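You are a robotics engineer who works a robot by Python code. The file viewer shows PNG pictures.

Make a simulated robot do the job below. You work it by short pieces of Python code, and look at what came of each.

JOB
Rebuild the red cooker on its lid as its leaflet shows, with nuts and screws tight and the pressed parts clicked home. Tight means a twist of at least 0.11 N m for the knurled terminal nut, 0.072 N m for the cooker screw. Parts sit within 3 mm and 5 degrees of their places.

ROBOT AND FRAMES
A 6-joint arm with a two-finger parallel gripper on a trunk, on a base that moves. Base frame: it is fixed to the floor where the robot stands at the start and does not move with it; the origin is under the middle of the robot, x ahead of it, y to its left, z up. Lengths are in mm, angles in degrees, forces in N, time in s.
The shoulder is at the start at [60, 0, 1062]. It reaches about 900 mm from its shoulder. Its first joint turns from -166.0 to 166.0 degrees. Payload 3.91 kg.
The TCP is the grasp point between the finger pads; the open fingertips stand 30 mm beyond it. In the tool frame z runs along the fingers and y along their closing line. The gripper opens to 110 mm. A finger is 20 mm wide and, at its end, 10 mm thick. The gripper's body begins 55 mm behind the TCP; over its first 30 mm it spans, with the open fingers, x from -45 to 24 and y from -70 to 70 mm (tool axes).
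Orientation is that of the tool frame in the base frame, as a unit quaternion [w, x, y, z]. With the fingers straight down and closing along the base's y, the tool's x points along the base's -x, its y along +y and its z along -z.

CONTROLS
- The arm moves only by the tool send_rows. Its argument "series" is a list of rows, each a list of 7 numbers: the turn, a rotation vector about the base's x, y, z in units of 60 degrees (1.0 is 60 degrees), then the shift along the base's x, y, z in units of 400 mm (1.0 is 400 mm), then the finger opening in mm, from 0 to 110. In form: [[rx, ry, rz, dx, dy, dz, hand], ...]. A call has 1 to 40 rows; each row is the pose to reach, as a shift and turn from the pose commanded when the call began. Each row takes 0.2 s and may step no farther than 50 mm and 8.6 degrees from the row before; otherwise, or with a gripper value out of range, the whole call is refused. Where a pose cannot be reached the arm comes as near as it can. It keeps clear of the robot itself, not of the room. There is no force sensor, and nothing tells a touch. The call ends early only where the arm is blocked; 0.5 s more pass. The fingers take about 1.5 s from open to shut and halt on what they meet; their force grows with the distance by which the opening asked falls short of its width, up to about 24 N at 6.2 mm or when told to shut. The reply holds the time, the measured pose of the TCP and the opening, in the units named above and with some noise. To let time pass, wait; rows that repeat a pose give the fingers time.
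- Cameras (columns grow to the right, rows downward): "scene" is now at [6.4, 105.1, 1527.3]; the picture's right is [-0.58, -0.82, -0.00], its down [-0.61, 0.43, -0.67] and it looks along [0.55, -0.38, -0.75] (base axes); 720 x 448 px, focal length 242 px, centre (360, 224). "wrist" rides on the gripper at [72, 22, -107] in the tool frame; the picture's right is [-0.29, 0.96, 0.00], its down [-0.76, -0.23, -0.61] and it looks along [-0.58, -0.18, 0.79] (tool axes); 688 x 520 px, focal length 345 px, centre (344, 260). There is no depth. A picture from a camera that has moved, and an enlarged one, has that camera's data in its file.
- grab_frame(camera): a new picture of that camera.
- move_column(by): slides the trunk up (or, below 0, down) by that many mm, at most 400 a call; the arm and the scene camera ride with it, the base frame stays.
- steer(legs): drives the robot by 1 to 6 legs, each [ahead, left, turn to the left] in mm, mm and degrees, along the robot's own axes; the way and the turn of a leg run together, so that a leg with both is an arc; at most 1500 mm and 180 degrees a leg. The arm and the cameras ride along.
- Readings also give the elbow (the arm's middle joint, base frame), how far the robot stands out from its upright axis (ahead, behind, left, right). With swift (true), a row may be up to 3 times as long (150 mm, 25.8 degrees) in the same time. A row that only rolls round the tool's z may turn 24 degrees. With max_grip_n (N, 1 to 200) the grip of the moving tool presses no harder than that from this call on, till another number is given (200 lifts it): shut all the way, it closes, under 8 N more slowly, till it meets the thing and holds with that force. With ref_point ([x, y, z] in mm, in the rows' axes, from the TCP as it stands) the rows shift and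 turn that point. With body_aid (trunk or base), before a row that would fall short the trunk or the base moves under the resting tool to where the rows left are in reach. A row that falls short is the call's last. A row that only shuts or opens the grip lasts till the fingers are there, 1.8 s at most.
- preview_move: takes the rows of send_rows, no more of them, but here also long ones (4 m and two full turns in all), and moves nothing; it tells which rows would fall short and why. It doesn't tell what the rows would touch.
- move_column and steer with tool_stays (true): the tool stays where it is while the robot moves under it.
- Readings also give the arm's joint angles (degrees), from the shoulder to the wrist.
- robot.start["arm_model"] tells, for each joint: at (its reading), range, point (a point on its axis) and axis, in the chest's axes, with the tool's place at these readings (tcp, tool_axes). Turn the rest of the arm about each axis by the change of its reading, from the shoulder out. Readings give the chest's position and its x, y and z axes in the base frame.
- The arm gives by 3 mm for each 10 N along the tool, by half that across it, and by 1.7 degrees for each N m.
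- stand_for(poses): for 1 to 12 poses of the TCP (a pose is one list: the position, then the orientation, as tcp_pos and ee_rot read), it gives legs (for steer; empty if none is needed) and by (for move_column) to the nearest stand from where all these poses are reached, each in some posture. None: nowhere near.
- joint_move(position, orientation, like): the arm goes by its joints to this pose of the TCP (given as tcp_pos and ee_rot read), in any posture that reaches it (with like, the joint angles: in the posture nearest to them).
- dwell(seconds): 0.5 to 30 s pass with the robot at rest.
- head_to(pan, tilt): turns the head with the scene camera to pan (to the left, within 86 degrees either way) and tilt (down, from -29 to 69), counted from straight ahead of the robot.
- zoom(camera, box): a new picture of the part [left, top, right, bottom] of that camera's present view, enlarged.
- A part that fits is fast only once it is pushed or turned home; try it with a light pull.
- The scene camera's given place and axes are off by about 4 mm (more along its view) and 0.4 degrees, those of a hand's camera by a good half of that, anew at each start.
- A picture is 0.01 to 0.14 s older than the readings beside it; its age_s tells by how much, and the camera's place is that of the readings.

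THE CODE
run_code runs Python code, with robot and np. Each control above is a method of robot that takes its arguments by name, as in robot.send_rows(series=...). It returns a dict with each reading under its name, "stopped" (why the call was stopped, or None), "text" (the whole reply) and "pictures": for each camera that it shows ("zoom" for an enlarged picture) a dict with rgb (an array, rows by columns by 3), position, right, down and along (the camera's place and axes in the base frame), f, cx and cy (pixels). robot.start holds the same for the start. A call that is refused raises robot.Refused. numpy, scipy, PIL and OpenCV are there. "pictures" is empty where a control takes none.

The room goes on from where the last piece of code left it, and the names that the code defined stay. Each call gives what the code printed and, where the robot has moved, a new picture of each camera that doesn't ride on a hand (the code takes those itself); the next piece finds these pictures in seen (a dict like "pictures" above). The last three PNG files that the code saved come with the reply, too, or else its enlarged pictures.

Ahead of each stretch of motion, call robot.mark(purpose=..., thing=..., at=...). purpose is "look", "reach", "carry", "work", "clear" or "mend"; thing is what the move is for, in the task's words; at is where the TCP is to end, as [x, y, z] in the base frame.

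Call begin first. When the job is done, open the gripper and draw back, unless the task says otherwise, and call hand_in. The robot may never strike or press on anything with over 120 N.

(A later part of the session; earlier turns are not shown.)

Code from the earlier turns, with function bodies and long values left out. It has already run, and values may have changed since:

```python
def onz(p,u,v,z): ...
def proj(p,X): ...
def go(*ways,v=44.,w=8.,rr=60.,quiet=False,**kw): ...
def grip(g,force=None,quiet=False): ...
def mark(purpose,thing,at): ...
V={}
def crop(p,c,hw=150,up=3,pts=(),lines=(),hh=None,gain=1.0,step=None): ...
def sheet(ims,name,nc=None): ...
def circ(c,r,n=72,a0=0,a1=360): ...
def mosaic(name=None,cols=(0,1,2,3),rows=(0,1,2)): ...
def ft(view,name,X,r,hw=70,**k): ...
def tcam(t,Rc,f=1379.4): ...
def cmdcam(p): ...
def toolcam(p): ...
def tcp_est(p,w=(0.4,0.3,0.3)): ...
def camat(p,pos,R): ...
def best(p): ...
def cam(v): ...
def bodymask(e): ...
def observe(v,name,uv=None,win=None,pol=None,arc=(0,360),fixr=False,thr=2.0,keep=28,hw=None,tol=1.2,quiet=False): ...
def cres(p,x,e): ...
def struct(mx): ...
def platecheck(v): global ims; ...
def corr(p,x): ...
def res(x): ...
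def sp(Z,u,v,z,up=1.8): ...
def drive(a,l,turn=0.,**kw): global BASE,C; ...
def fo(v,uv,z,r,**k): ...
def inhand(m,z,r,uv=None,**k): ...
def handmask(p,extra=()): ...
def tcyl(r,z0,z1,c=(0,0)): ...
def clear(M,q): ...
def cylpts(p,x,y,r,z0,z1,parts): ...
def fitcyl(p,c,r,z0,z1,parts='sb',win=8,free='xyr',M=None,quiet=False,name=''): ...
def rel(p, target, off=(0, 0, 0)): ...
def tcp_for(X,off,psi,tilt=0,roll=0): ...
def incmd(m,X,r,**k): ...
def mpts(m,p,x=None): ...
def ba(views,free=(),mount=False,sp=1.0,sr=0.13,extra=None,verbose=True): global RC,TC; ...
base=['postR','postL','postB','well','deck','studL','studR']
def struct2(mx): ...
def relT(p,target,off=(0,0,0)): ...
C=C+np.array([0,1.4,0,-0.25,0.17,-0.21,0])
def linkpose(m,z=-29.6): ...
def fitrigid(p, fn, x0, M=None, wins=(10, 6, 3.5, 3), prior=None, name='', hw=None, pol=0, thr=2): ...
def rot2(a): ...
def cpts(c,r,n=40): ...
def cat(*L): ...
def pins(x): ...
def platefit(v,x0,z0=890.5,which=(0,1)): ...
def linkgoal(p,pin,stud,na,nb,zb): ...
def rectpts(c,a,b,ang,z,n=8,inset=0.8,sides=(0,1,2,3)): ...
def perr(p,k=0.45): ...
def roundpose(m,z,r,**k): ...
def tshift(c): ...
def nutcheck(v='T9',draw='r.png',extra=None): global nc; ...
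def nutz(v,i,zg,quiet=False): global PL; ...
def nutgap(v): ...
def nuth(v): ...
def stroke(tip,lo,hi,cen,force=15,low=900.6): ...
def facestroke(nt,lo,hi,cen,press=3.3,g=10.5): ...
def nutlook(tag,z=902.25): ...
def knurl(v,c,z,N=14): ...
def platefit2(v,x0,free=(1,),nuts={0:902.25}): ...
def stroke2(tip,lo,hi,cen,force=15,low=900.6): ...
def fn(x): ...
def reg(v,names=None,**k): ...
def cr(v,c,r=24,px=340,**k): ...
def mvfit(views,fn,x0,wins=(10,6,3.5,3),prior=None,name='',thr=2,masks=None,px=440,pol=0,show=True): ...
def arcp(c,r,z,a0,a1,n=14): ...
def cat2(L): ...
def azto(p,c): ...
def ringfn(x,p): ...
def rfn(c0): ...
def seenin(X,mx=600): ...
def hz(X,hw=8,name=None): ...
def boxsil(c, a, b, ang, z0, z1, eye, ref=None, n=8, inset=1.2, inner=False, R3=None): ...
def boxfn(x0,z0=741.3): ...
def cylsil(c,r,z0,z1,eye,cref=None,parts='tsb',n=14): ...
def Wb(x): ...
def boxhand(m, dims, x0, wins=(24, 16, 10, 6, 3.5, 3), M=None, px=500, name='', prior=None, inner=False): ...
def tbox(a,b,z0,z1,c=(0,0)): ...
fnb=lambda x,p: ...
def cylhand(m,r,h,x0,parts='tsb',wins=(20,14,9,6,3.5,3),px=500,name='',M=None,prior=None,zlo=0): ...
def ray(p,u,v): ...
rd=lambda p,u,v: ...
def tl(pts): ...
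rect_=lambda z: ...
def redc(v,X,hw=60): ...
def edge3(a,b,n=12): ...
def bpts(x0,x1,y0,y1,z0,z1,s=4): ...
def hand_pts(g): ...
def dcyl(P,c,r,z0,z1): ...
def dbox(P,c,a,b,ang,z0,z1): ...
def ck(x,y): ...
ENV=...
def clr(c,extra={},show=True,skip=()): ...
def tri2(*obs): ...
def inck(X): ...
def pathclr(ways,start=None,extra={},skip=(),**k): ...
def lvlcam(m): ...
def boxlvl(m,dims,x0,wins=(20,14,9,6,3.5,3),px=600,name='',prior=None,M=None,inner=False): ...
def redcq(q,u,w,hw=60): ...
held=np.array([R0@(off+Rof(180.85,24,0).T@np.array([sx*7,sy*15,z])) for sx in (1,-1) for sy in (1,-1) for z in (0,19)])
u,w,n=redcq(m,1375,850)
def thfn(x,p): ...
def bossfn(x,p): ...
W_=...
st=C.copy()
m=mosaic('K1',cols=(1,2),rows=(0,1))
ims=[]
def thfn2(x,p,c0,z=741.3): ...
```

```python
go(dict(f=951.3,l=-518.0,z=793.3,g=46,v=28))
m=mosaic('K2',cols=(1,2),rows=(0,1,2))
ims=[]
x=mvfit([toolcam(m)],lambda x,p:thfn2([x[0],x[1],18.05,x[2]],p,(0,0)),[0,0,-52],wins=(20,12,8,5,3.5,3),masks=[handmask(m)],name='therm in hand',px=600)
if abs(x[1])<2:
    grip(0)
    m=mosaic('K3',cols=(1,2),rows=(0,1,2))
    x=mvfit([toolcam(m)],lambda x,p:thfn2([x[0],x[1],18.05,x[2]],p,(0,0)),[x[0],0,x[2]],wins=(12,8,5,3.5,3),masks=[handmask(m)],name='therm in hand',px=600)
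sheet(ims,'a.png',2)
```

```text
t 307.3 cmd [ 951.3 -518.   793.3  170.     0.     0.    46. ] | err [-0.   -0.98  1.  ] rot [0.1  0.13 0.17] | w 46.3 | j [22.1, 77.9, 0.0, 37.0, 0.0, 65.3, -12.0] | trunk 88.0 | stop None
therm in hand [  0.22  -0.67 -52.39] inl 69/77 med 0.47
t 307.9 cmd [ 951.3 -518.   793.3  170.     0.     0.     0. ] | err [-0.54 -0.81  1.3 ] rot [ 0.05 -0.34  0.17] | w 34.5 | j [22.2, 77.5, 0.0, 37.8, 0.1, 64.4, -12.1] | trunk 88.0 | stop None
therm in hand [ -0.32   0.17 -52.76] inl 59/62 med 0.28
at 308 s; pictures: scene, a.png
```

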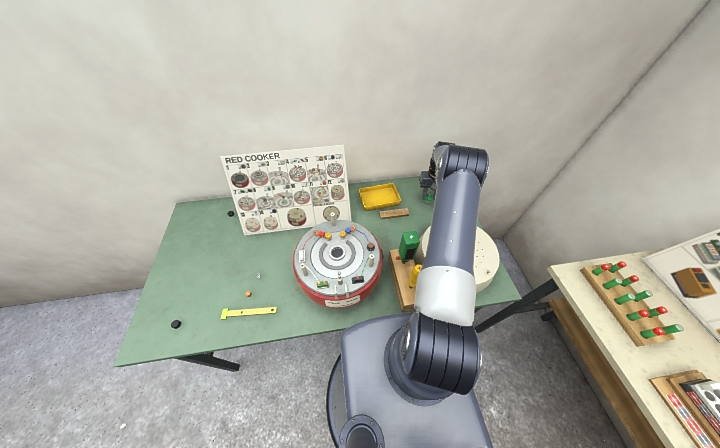

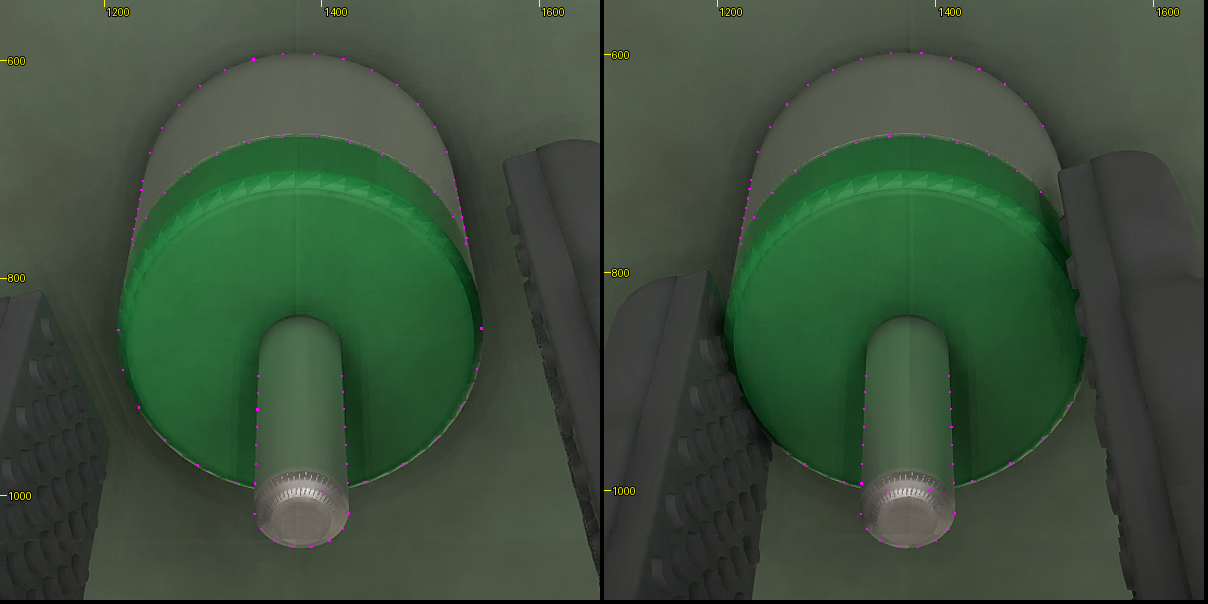

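```python
off=np.array([-0.2,-0.1,52.6]); tgt=np.array([672.1,-114.88,869.3]); T=tcp_for(tgt,off,181); print(T)
mark('carry','thermostat',T)
go(dict(z=835,v=35),dict(f=900,l=-440,z=940,psi=172),dict(f=810,l=-310,z=995,psi=175),dict(f=690,l=-140,z=995,psi=180),dict(f=T[0],l=T[1],z=975,psi=181),dict(z=953,v=20))
m=mosaic('K4')
held=np.vstack([tcyl(19,-53.5,-19),tcyl(5,-20,9)])
p=reg('K4',names=base+['pivot'],extra=[held],draw='r.png')
print(p['tcp'],relT(p,tgt,off))
ims=[]
x=mvfit([toolcam(m)],lambda x,p:thfn2([x[0],x[1],18.05,x[2]],p,(0,0)),[-0.3,0.1,-52.7],wins=(6,3.5,3),masks=[handmask(m)],name='therm in hand',px=600)
sheet(ims,'a.png',1)
```

```text
[ 671.9  -114.78  921.9 ]
t 312.3 cmd [ 671.9  -114.78  953.    181.      0.      0.      0.  ] | err [1.29 0.22 1.1 ] rot [ 0.08  0.14 -0.13] | w 34.3 | j [-27.0, 25.1, 0.0, 106.5, 0.2, 48.5, 26.3] | trunk 88.0 | stop None
K4 tcp [ 673.29 -113.66  954.12] true-cmd [1.39 1.13 1.12] rot [-0.    0.2   0.07] sd [0.17 0.14 0.05] | postR 30/30 0.0 well 94/97 0.2 deck 55/58 0.3
[ 673.29 -113.66  954.12] [ -1.21  -1.13 -32.22]
therm in hand [ -0.32   0.15 -52.69] inl 60/61 med 0.25
at 312 s; pictures: scene, r.png, a.png
```

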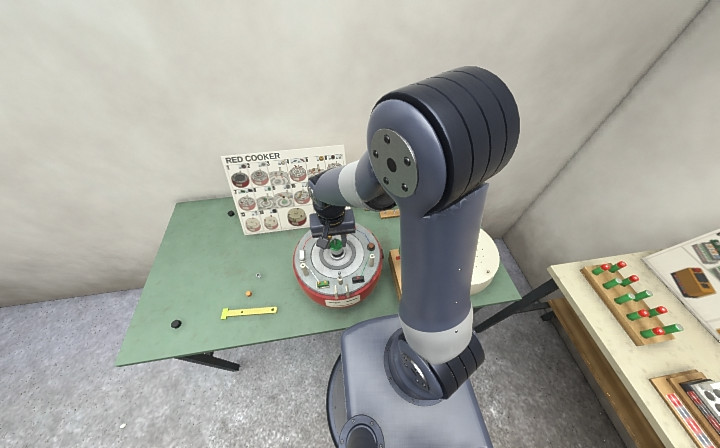

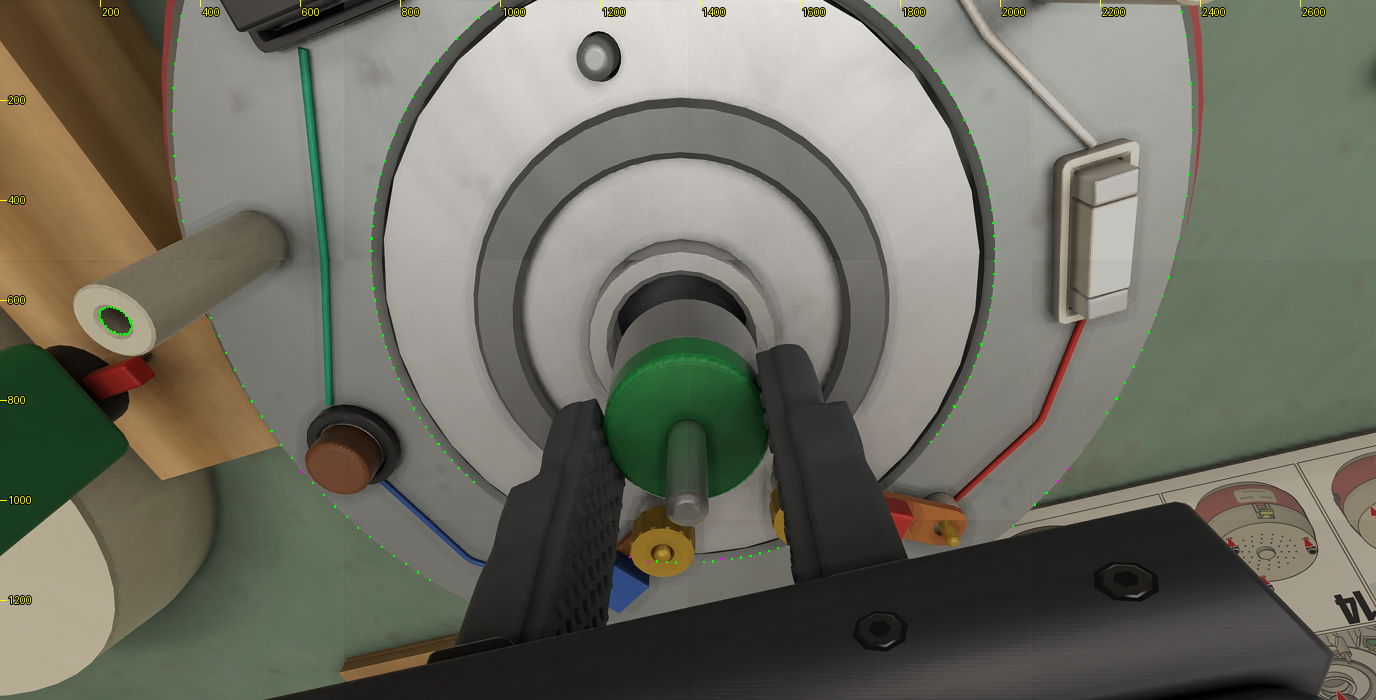

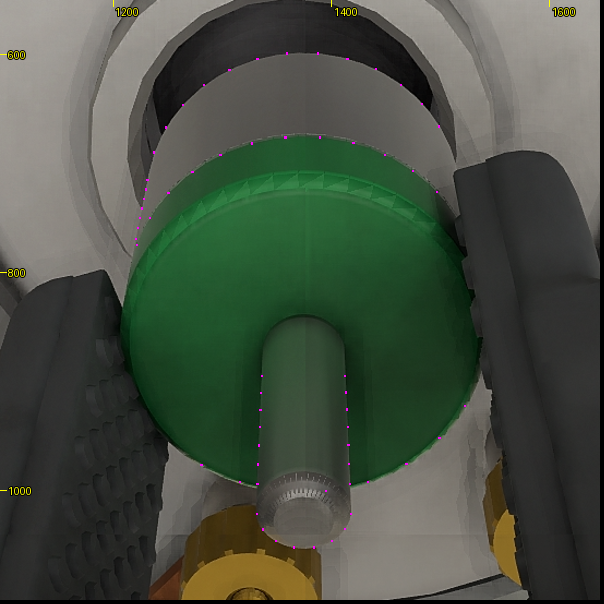

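```python
e=perr(p); print(e)
go(dict(f=T[0]-e[0],l=T[1]-e[1],z=945,v=8),dict(z=938,v=3.5))
m=mosaic('K5')
p=reg('K5',extra=[held],draw=None)
print(p['tcp'],relT(p,tgt,off))
ims=[crop(p,np.array([668,-114.9,895.]),hw=260,up=1.5)]
sheet(ims,'a.png',1)
```

```text
[0.46 0.51 0.61]
t 313.5 cmd [ 671.44 -115.29  938.    181.      0.      0.      0.  ] | err [ 0.73 -0.81  0.7 ] rot [ 0.11  0.03 -0.13] | w 34.3 | j [-26.8, 26.8, 0.0, 107.6, 0.3, 45.7, 26.0] | trunk 88.0 | stop None
K5 tcp [ 671.91 -115.59  939.29] true-cmd [ 0.47 -0.3   1.29] rot [0.03 0.18 0.1 ] sd [0.13 0.11 0.05] | postR 30/30 0.0 well 86/86 0.2 deck 51/54 0.5
[ 671.91 -115.59  939.29] [  0.15   0.78 -17.39]
at 313 s; pictures: scene, a.png
```

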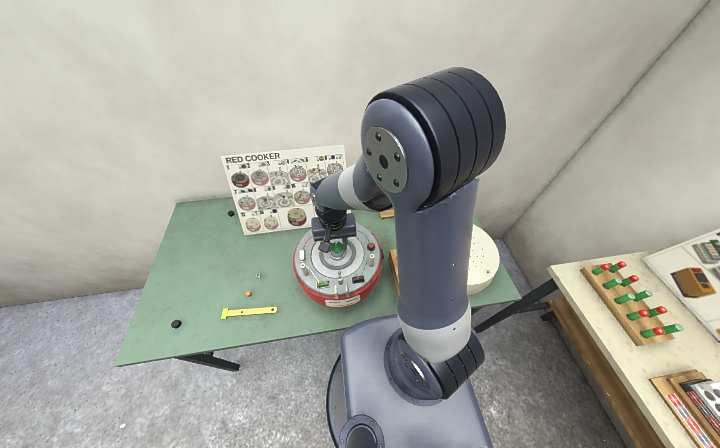

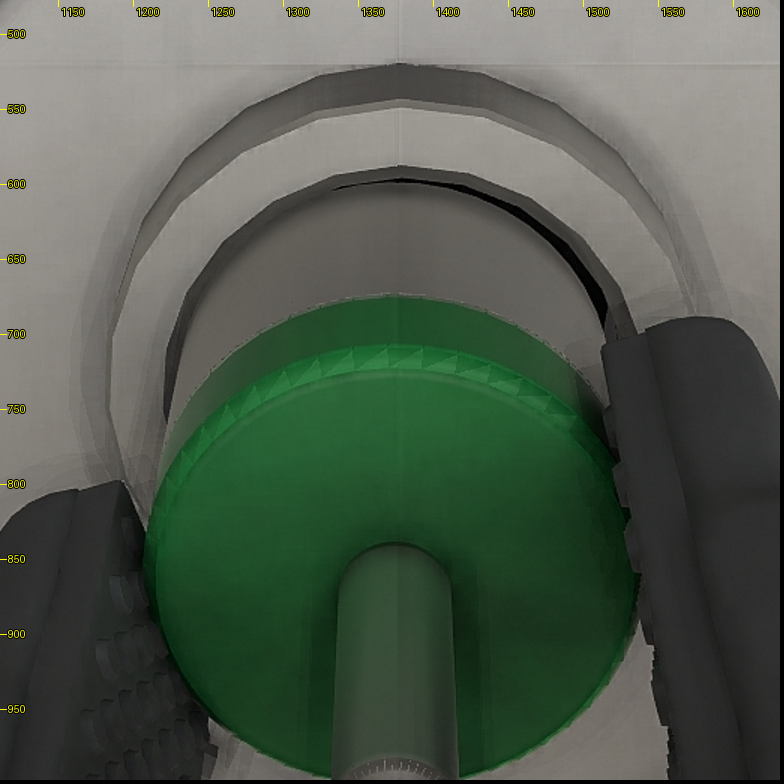

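```python
mark('work','thermostat',T)
go(dict(f=671.7,l=-114.8,z=934,v=3),dict(z=922.5,v=5),dict(z=916,v=3))
m=mosaic('K6')
p=reg('K6',extra=[held],draw=None)
print(p['tcp'],relT(p,tgt,off))
ims=[crop(p,np.array([668,-114.9,895.]),hw=260,up=1.3)]
x=mvfit([toolcam(m)],lambda x,p:cat2([cylsil(x[:2],17.9,x[2]+23,x[2]+31.7,p['position'],cref=(0,0),parts='t'),cylsil(x[:2],18.05,x[2]+23.2,0,p['position'],cref=(0,0),parts='b'),cylsil(x[:2],4,x[2]+35,x[2]+59.3,p['position'],cref=(0,0),parts='ts',n=8)]),[-0.3,0.1,-52.7],wins=(8,5,3.5,3),masks=[handmask(m)],name='therm in hand',px=676)
sheet(ims,'a.png',2)
```

```text
t 315.2 cmd [ 671.7 -114.8  916.   181.     0.     0.     0. ] | err [-0.52 -0.68  3.6 ] rot [ 0.03 -0.11 -0.13] | w 34.3 | j [-26.9, 29.5, 0.0, 108.3, 0.2, 42.2, 26.2] | trunk 88.0 | stop None
K6 tcp [ 671.84 -115.37  920.17] true-cmd [ 0.14 -0.57  4.17] rot [ 0.02  0.01 -0.04] sd [0.11 0.09 0.06] | well 82/82 0.2 deck 46/48 0.5
[ 671.84 -115.37  920.17] [0.06 0.56 1.73]
therm in hand [ -0.32   0.16 -52.69] inl 41/42 med 0.21
at 315 s; pictures: scene, a.png
```

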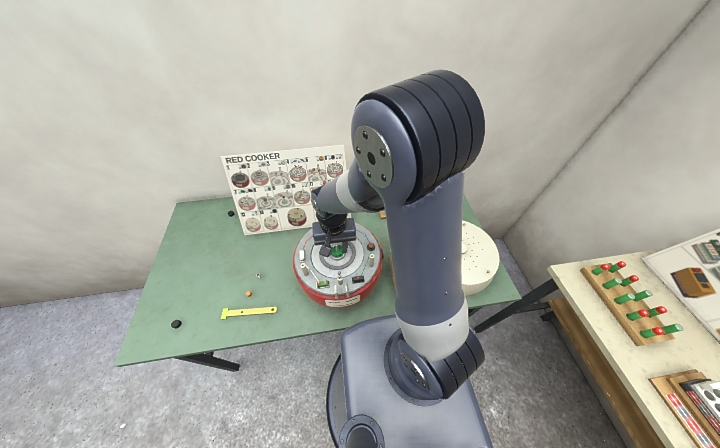

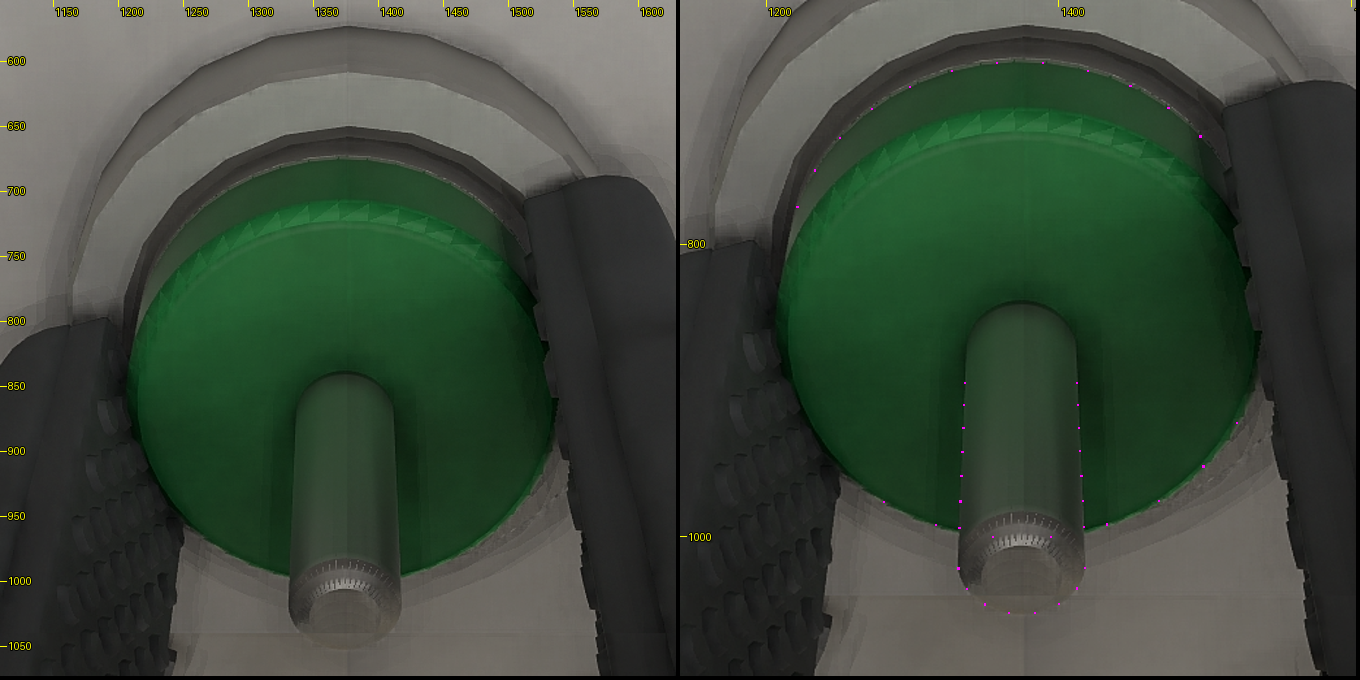

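```python
print(cam('L')['tcp'],cam('K')['tcp'],cam('F').get('tcp'),V['F']['C'])
go(dict(z=913.5,l=-115.2,v=3))
m=mosaic('K7')
p=reg('K7',extra=[held],draw=None)
```

```text
[ 672.2  -114.49  910.28] [ 673.34 -113.6   912.82] [750.4  340.27 784.41] [751.3 339.6 784.8 358.8   0.    0.   36. ]
t 315.8 cmd [ 671.7 -115.2  913.5  181.     0.     0.     0. ] | err [-0.43 -0.23  6.1 ] rot [ 0.    0.   -0.13] | w 34.3 | j [-26.8, 29.6, 0.0, 108.2, 0.3, 42.3, 26.0] | trunk 88.0 | stop None
K7 tcp [ 671.95 -115.36  920.13] true-cmd [ 0.25 -0.16  6.63] rot [ 0.04  0.1  -0.04] sd [0.11 0.09 0.06] | well 84/84 0.2 deck 47/48 0.3
at 316 s; pictures: scene, 1892_zoom.png, 1893_zoom.png, 1894_zoom.png
```

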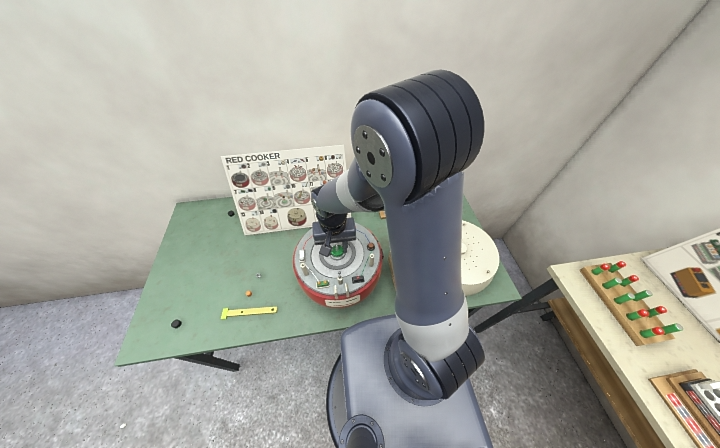

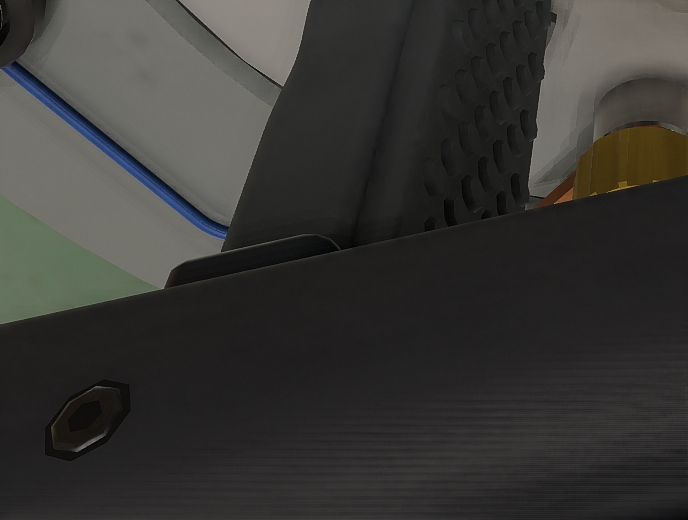

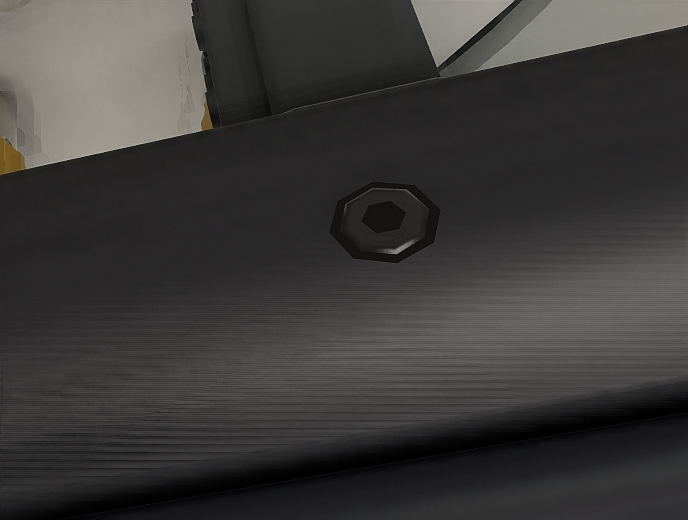

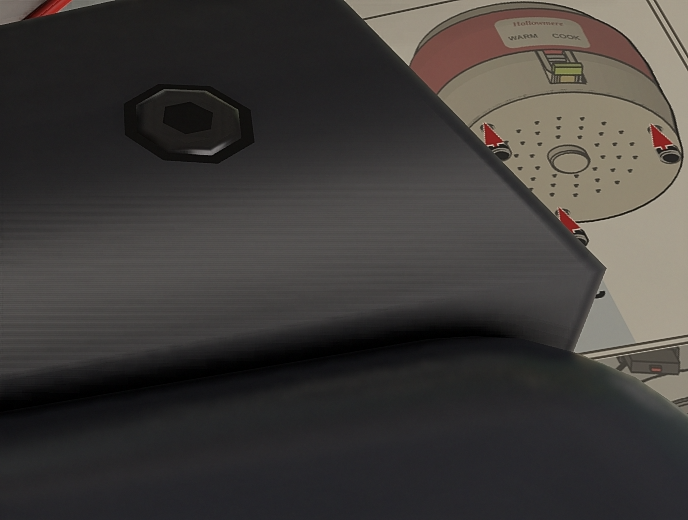

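```python
go(dict(z=921.9,v=5))
m=mosaic('K8')
p=reg('K8',extra=[held],draw=None)
ims=[crop(p,np.array([668,-114.9,895.]),hw=260,up=1.3)]
sheet(ims,'a.png',1)
```

```text
t 316.9 cmd [ 671.7 -115.2  921.9  181.     0.     0.     0. ] | err [-0.91 -1.49 -0.5 ] rot [ 0.03 -0.11 -0.13] | w 34.3 | j [-27.0, 29.1, 0.0, 108.4, 0.1, 42.4, 26.3] | trunk 88.0 | stop None
K8 tcp [ 671.62 -115.    921.47] true-cmd [-0.08  0.2  -0.43] rot [-0.    0.05  0.09] sd [0.1  0.09 0.04] | postR 9/9 0.3 well 84/84 0.3 deck 48/48 0.5
at 317 s; pictures: scene, a.png
```

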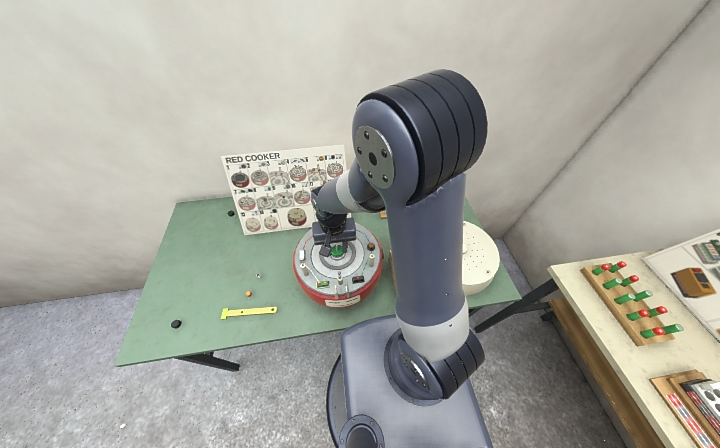

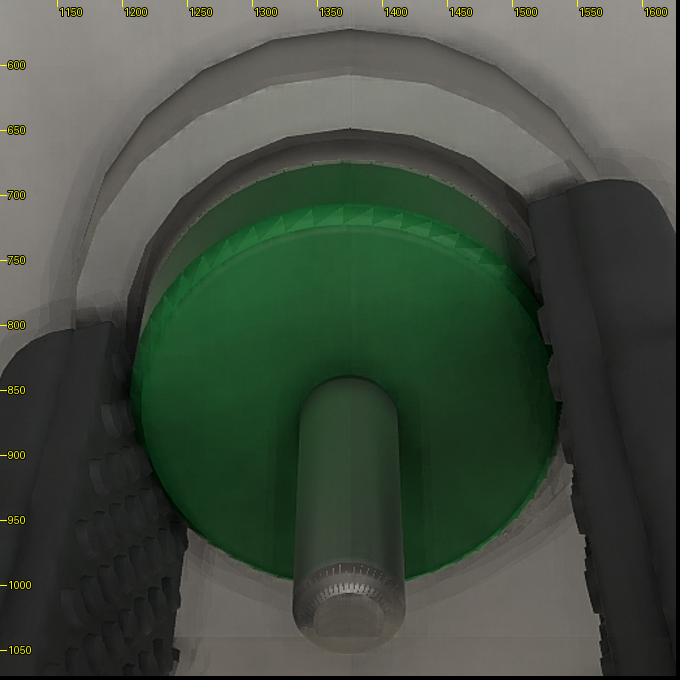

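```python
ims=[]
def bfn(x,p):
    a=azto(p,(672,-114.8)); c=x[:2]; dz=x[2]
    return cat2([arcp(c,19.9,889.4+dz,a-75,a+60,20),arcp(c,24.26,889.4+dz,a-80,a+65,20),arcp(c,24.9,879.4+dz,a-55,a+55,20),arcp(c,41.5,881+dz,a-80,a+80,2)])
for v in ('K6','K7','K8'):
    pp=cam(v); ims.append(crop(pp,np.array([672-66,-116,879.]),hw=110,up=2,lines=[(circ(np.array([672.12,-114.35,881.4]),82.61,400),0)]))
for v in ('K6','K7','K8'):
    pp=cam(v); ims.append(crop(pp,np.array([727.7,-137,895.]),hw=110,up=2,pts=[np.array([727.7,-137,902.5])]))
sheet(ims,'a.png',3)
import cv2
def warp_to(va,vb,z):
    # image of vb warped to va's view by the plane at height z
    pa,pb_=cam(va),cam(vb); pts=np.array([[620,-170,z],[620,-60,z],[720,-60,z],[720,-170,z]],float)
    H=cv2.getPerspectiveTransform(proj(pb_,pts).astype(np.float32),proj(pa,pts).astype(np.float32))
    return cv2.warpPerspective(pb_['rgb'],H,pa['rgb'].shape[1::-1])
A_=cam('K7')['rgb'].astype(float).mean(2)
for z,box in [(881,(900,100,1800,520)),(889.4,(1200,590,1520,660)),(881.4,(2050,150,2500,500))]:
    B_=warp_to('K7','K8',z).astype(float).mean(2); x0_,y0_,x1_,y1_=box
    a=A_[y0_:y1_,x0_:x1_].astype(np.float32); b=B_[y0_:y1_,x0_:x1_].astype(np.float32); Wm=np.eye(2,3,dtype=np.float32)
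    cc,Wm=cv2.findTransformECC(a,b,Wm,cv2.MOTION_TRANSLATION); print(z,box,round(cc,3),Wm[:,2])
pa=cam('K7'); X_=np.array([650,-115,889.4]); print('px per +1.3mm',proj(pa,X_+[0,0,1.3])-proj(pa,X_))
```

```text
881 (900, 100, 1800, 520) 0.997 [-0.31  0.64]
889.4 (1200, 590, 1520, 660) 0.966 [0.43 0.34]
881.4 (2050, 150, 2500, 500) 0.997 [-0.52 -2.17]
px per +1.3mm [-0.38  4.71]
at 317 s; pictures: a.png
```

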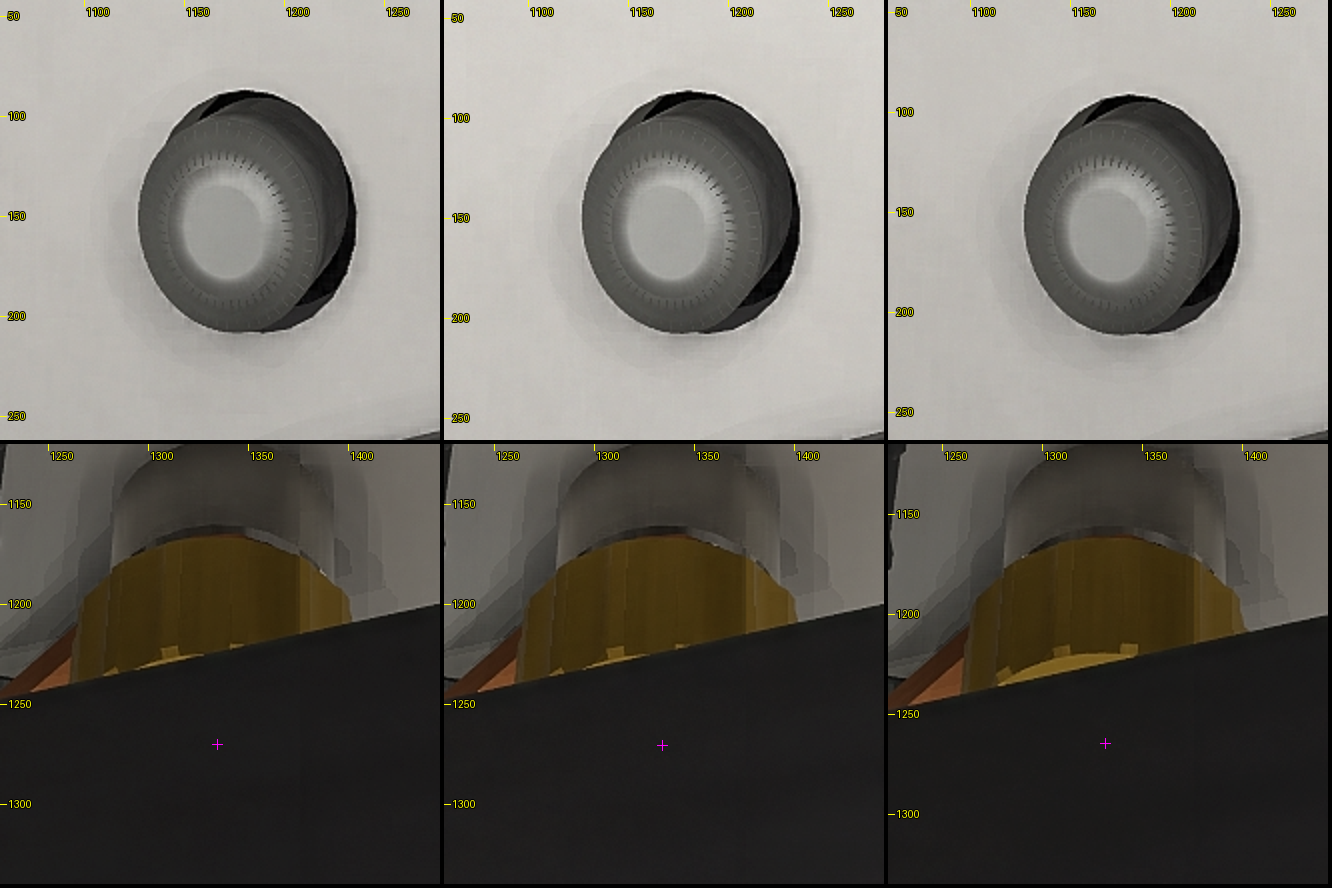

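```python
mark('work','thermostat',[671.9,-114.8,920.1])
go(dict(f=671.85,l=-114.85,z=945,v=10),dict(z=937.5,v=3.5))
m=mosaic('K9')
p=reg('K9',extra=[held],draw=None)
print(p['tcp'],relT(p,tgt,off))
if p['tcp'][2]<939.6:
    go(dict(z=922,v=6),dict(z=910.8,v=4))
    m=mosaic('K10')
    p=reg('K10',extra=[held],draw=None)
    print(p['tcp'],relT(p,tgt,off))
ims=[crop(p,np.array([668,-114.9,895.]),hw=260,up=1.3)]
x=mvfit([toolcam(m)],lambda x,p:cat2([cylsil(x[:2],17.9,x[2]+23,x[2]+31.7,p['position'],cref=(0,0),parts='t'),cylsil(x[:2],18.05,x[2]+23.2,0,p['position'],cref=(0,0),parts='b'),cylsil(x[:2],4,x[2]+35,x[2]+59.3,p['position'],cref=(0,0),parts='ts',n=8)]),[-0.3,0.1,-52.7],wins=(8,5,3.5,3),masks=[handmask(m)],name='therm in hand',px=676)
sheet(ims,'a.png',2)
```

```text
t 318.4 cmd [ 671.85 -114.85  937.5   181.      0.      0.      0.  ] | err [ 2.28 -0.47  0.2 ] rot [-0.06  0.22 -0.13] | w 34.3 | j [-26.8, 27.1, 0.0, 107.5, 0.2, 45.5, 26.1] | trunk 88.0 | stop None
K9 tcp [ 672.85 -115.2   937.77] true-cmd [ 1.   -0.35  0.27] rot [-0.04  0.22  0.08] sd [0.13 0.11 0.05] | postR 30/30 0.0 well 84/84 0.2 deck 54/55 0.5
[ 672.85 -115.2   937.77] [ -0.74   0.46 -15.87]
t 320.0 cmd [ 671.85 -114.85  910.8   181.      0.      0.      0.  ] | err [1.51 0.37 9.2 ] rot [ 0.11  0.03 -0.13] | w 34.3 | j [-26.9, 29.8, 0.0, 108.0, 0.2, 42.2, 26.1] | trunk 88.0 | stop None
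K10 tcp [ 672.66 -114.35  920.  ] true-cmd [0.81 0.5  9.2 ] rot [ 0.05  0.01 -0.04] sd [0.11 0.09 0.06] | well 81/82 0.2 deck 48/48 0.3
[ 672.66 -114.35  920.  ] [-0.75 -0.48  1.9 ]
therm in hand [ -0.32   0.14 -52.54] inl 37/39 med 0.29
at 320 s; pictures: scene, a.png
```

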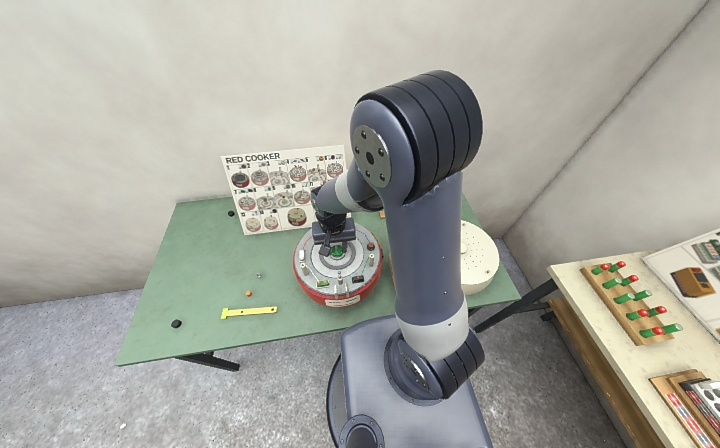

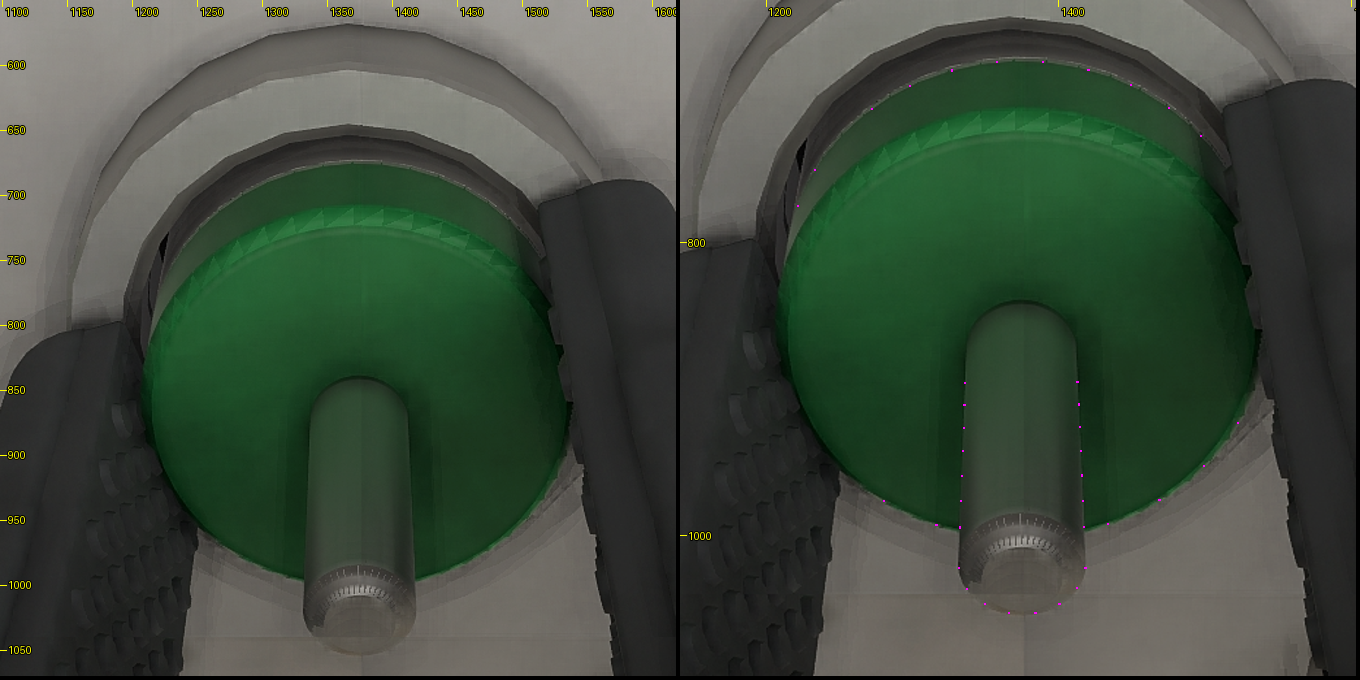

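```python
ims=[]
for v in ['W2','F4','F5']: cr(v,(696.4,167.4,748),r=14,px=440)
for v in ['W3']: cr(v,(635.6,191.7,748),r=14,px=440)
cr('J1',(571.6,109.4,745),r=18,px=440)
print(seenin((575,180,745)))
pl=hz((577,185,745),hw=37); cr(pl,(577,185,745),r=95,px=440)
sheet(ims,'a.png',3)
ims=[]; cr('W3',(577,205,745),r=75,px=900); sheet(ims,'b.png',1)
```

```text
[('W3', 206), ('S3', 444), ('R3', 458), ('T10', 465), ('S6', 505), ('R6', 510)]
at 320 s; pictures: a.png, b.png
```

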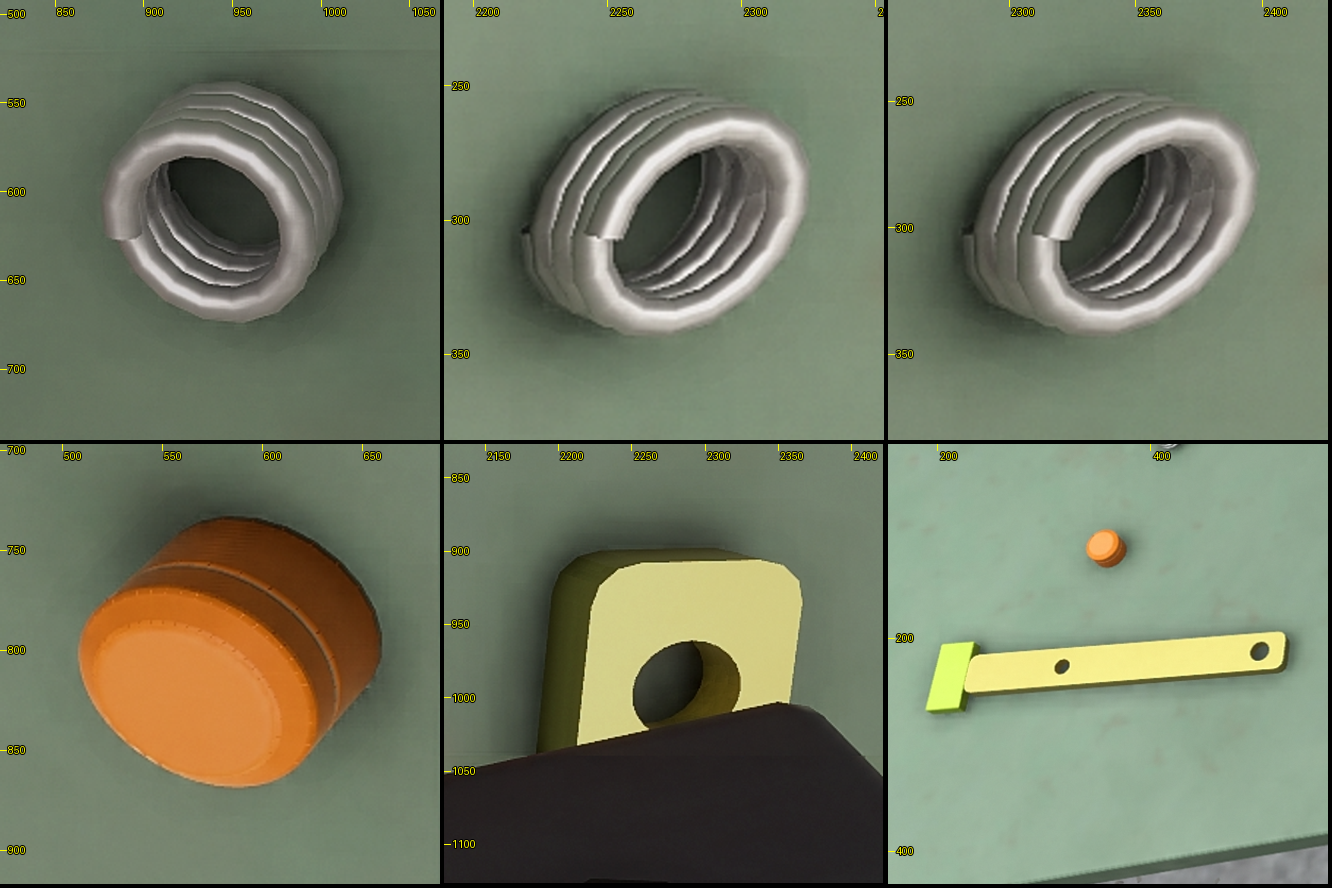

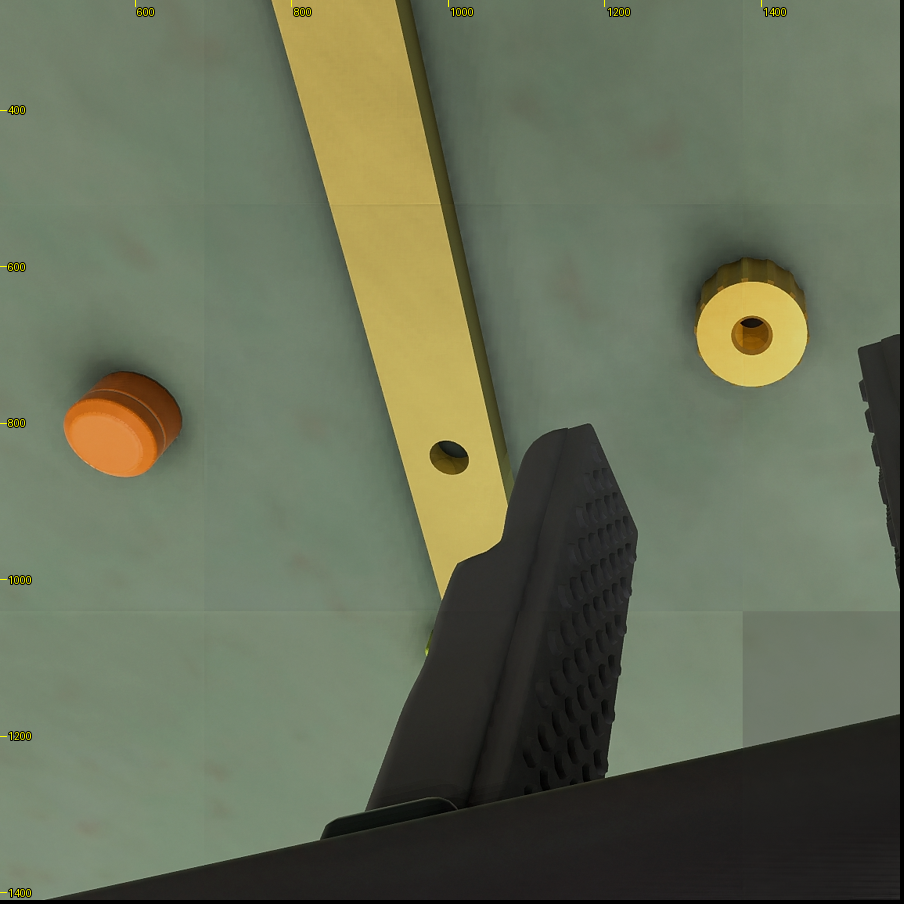

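```python
mark('clear','thermostat',[672,-114.8,975])
go(dict(z=919.5,v=6),dict(z=919.7,g=44),dict(z=919.7,g=45),quiet=True)
mark('reach','spring',[696.4,167.4,773.5])
W_=[dict(z=972,v=32),dict(f=684,l=20,z=975,g=36),dict(f=696,l=150,z=900,g=30),dict(f=696.4,l=167.4,z=812,v=35)]
pathclr(W_)
go(*W_)
m=mosaic('L1',cols=(1,2),rows=(0,1))
ims=[]
def spfn(x,p,c0,z=741.3):
    c=x[:2]; e=p['position']; return cat2([cylsil(c,x[2],z+1.5,z+x[3],e,cref=c0,parts='tb',n=20),cylsil(c,x[2],z+1.5,z+x[3],e,cref=c0,parts='s')])
x=mvfit(['L1'],lambda x,p:spfn(x,p,(696.4,167.4)),[696.4,167.4,7.6,9.5],wins=(16,10,6,3.5,3),name='spring',px=600)
sheet(ims,'a.png',1); print(cam('L1').get('tcp'))
```

```text
12 rows {'finger-cooker': (18.3, 0)}
t 324.1 cmd [696.4 167.4 812.  181.    0.    0.   30. ] | err [ 2.82  0.43 -0.2 ] rot [ 0.11  0.03 -0.13] | w 30.2 | j [-52.1, 64.3, 0.0, 63.5, 0.1, 52.1, 51.4] | trunk 88.0 | stop None
spring [697.33 167.39   7.29   5.52] inl 40/46 med 0.40
[697.68 167.53 811.82]
at 324 s; pictures: scene, a.png
```

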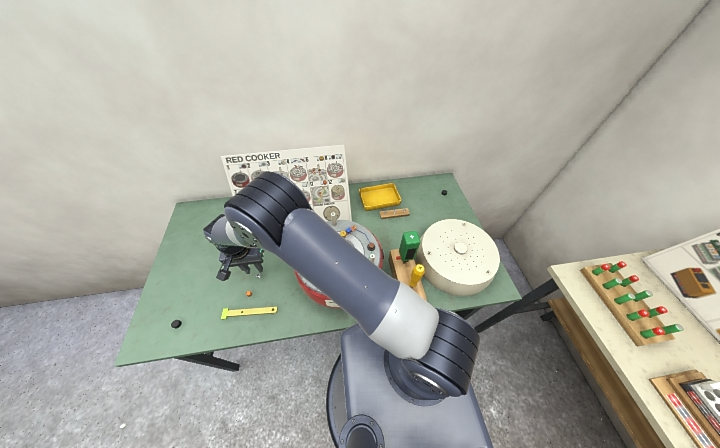

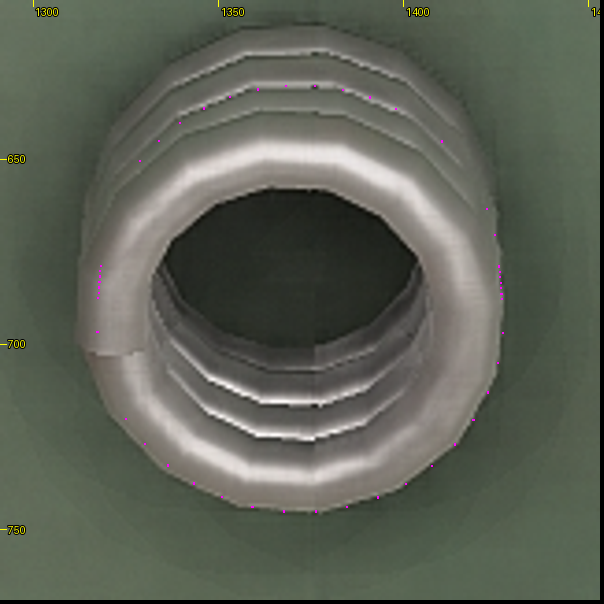

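```python
p=cam('L1')
a_=onz(p,1370,614,742.5); l_=onz(p,1312,690,750.5); r_=onz(p,1427,690,750); print(a_,l_,r_,np.linalg.norm(l_-r_)/2)
for z in (749,750,751,752): print(z,onz(p,1370,745,z),np.linalg.norm((onz(p,1370,745,z)-a_)[:2])/2,(onz(p,1370,745,z)+a_)/2)
print(onz(p,1370,658,750.3),onz(p,1370,700,742.5),onz(p,1332,690,750.5),onz(p,1407,690,750))
```

```text
[688.31 169.73 742.5 ] [693.04 160.51 750.5 ] [697.41 174.82 750.  ] 7.486711598640335
749 [703.24 165.39 749.  ] 7.773703938680862 [695.78 167.56 745.75]
750 [702.79 165.52 750.  ] 7.537681891803671 [695.55 167.62 746.25]
751 [702.33 165.65 751.  ] 7.30165985244363 [695.32 167.69 746.75]
752 [701.88 165.78 752.  ] 7.0656378213541675 [695.1  167.76 747.25]
[691.07 168.93 750.3 ] [699.8  166.39 742.5 ] [693.77 163.   750.5 ] [696.69 172.32 750.  ]
at 324 s; pictures: none, as the robot has not moved
```

```python
go(dict(f=695.4,l=167.6,z=773.5,g=24,v=25))
m=mosaic('L2',cols=(1,2),rows=(1,))
q=toolcam(m)
def spov(c,zb): return [(cylsil(c,7.5,zb+1.2,zb+8.8,q['position'],parts='tsb',n=30)[0],0),(circ(np.array([c[0],c[1],zb+9]),4.75,30),0)]
ims=[crop(q,np.array([0,0,-27.]),hw=110,up=3.5,lines=spov((0,0),-32.3),step=20)]
sheet(ims,'a.png',1)
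```

```text
t 325.9 cmd [695.4 167.6 773.5 181.    0.    0.   24. ] | err [ 0.82 -0.06  1.2 ] rot [-0.17  0.19 -0.02] | w 24.1 | j [-52.3, 68.6, 0.0, 62.3, 0.1, 49.3, 51.7] | trunk 88.0 | stop None
at 326 s; pictures: scene, a.png
```

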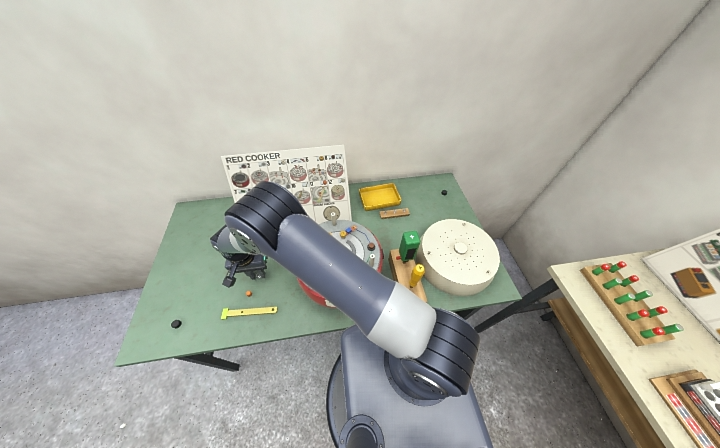

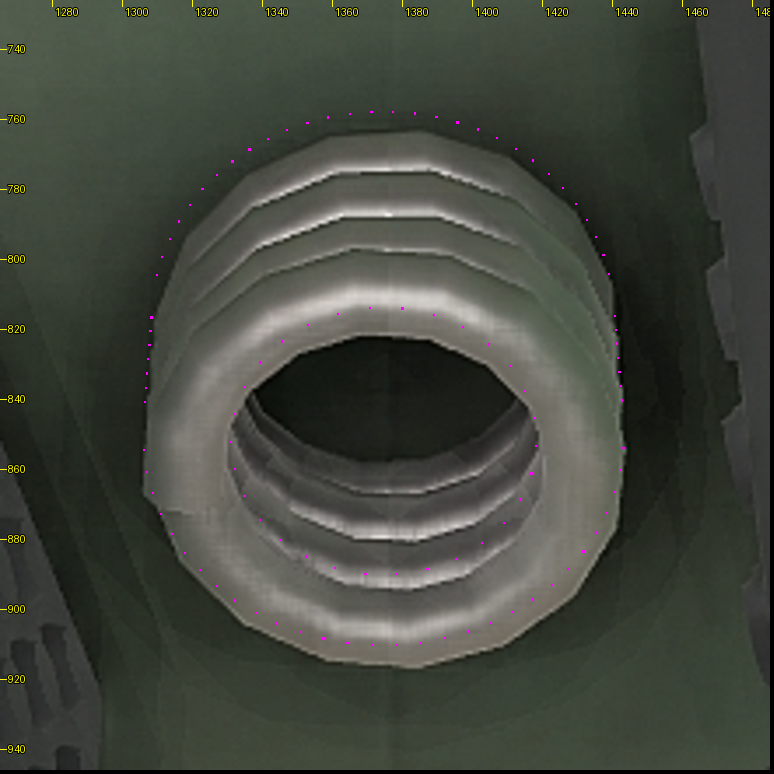

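```python
grip(0,12)
m=mosaic('L3',cols=(1,2),rows=(1,))
q=toolcam(m); ims=[crop(q,np.array([0,0,-27.]),hw=110,up=2.5,lines=spov((-0.75,0),-32.3),step=20)]
off=np.array([-0.75,0,32.3]); tgt=np.array([672.5,-114.7,899.4]); T=tcp_for(tgt,off,181); print(T)
mark('carry','spring',T)
W_=[dict(z=815,v=35),dict(f=692,l=130,z=920),dict(f=684,l=20,z=985),dict(f=T[0],l=T[1]+10,z=985),dict(f=T[0],l=T[1],z=970,v=15)]
pathclr(W_)
go(*W_)
m=mosaic('L4')
held=tcyl(8.5,-33,-20)
p=reg('L4',names=base+['pivot'],extra=[held],draw='r.png')
q=toolcam(m); ims.append(crop(q,np.array([0,0,-27.]),hw=110,up=2.5,lines=spov((-0.75,0),-32.3),step=20))
ims.append(crop(p,np.array([672.5,-114.7,920.]),hw=170,up=550/340))
sheet(ims,'a.png',3)
```

```text
t 326.6 cmd [695.4 167.6 773.5 181.    0.    0.    0. ] | err [1.22 0.03 0.5 ] rot [ 0.03 -0.11 -0.13] | w 14.7 | j [-52.3, 68.4, 0.0, 62.8, -0.1, 48.6, 51.8] | trunk 88.0 | stop None
[ 671.75 -114.71  931.7 ]
13 rows {'finger-table': (12.5, 0)}
t 329.6 cmd [ 671.75 -114.71  970.    181.      0.      0.      0.  ] | err [ 1.89 -0.97 -1.1 ] rot [ 0.03 -0.11 -0.13] | w 14.6 | j [-26.9, 22.9, 0.0, 106.1, 0.0, 50.9, 26.3] | trunk 88.0 | stop None
L4 tcp [ 672.43 -115.31  969.6 ] true-cmd [ 0.68 -0.59 -0.4 ] rot [-0.08 -0.11  0.2 ] sd [0.07 0.14 0.05] | postR 30/30 0.0 well 95/95 0.2 deck 60/63 0.3 studL 40/42 0.2
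at 330 s; pictures: scene, r.png, a.png
```

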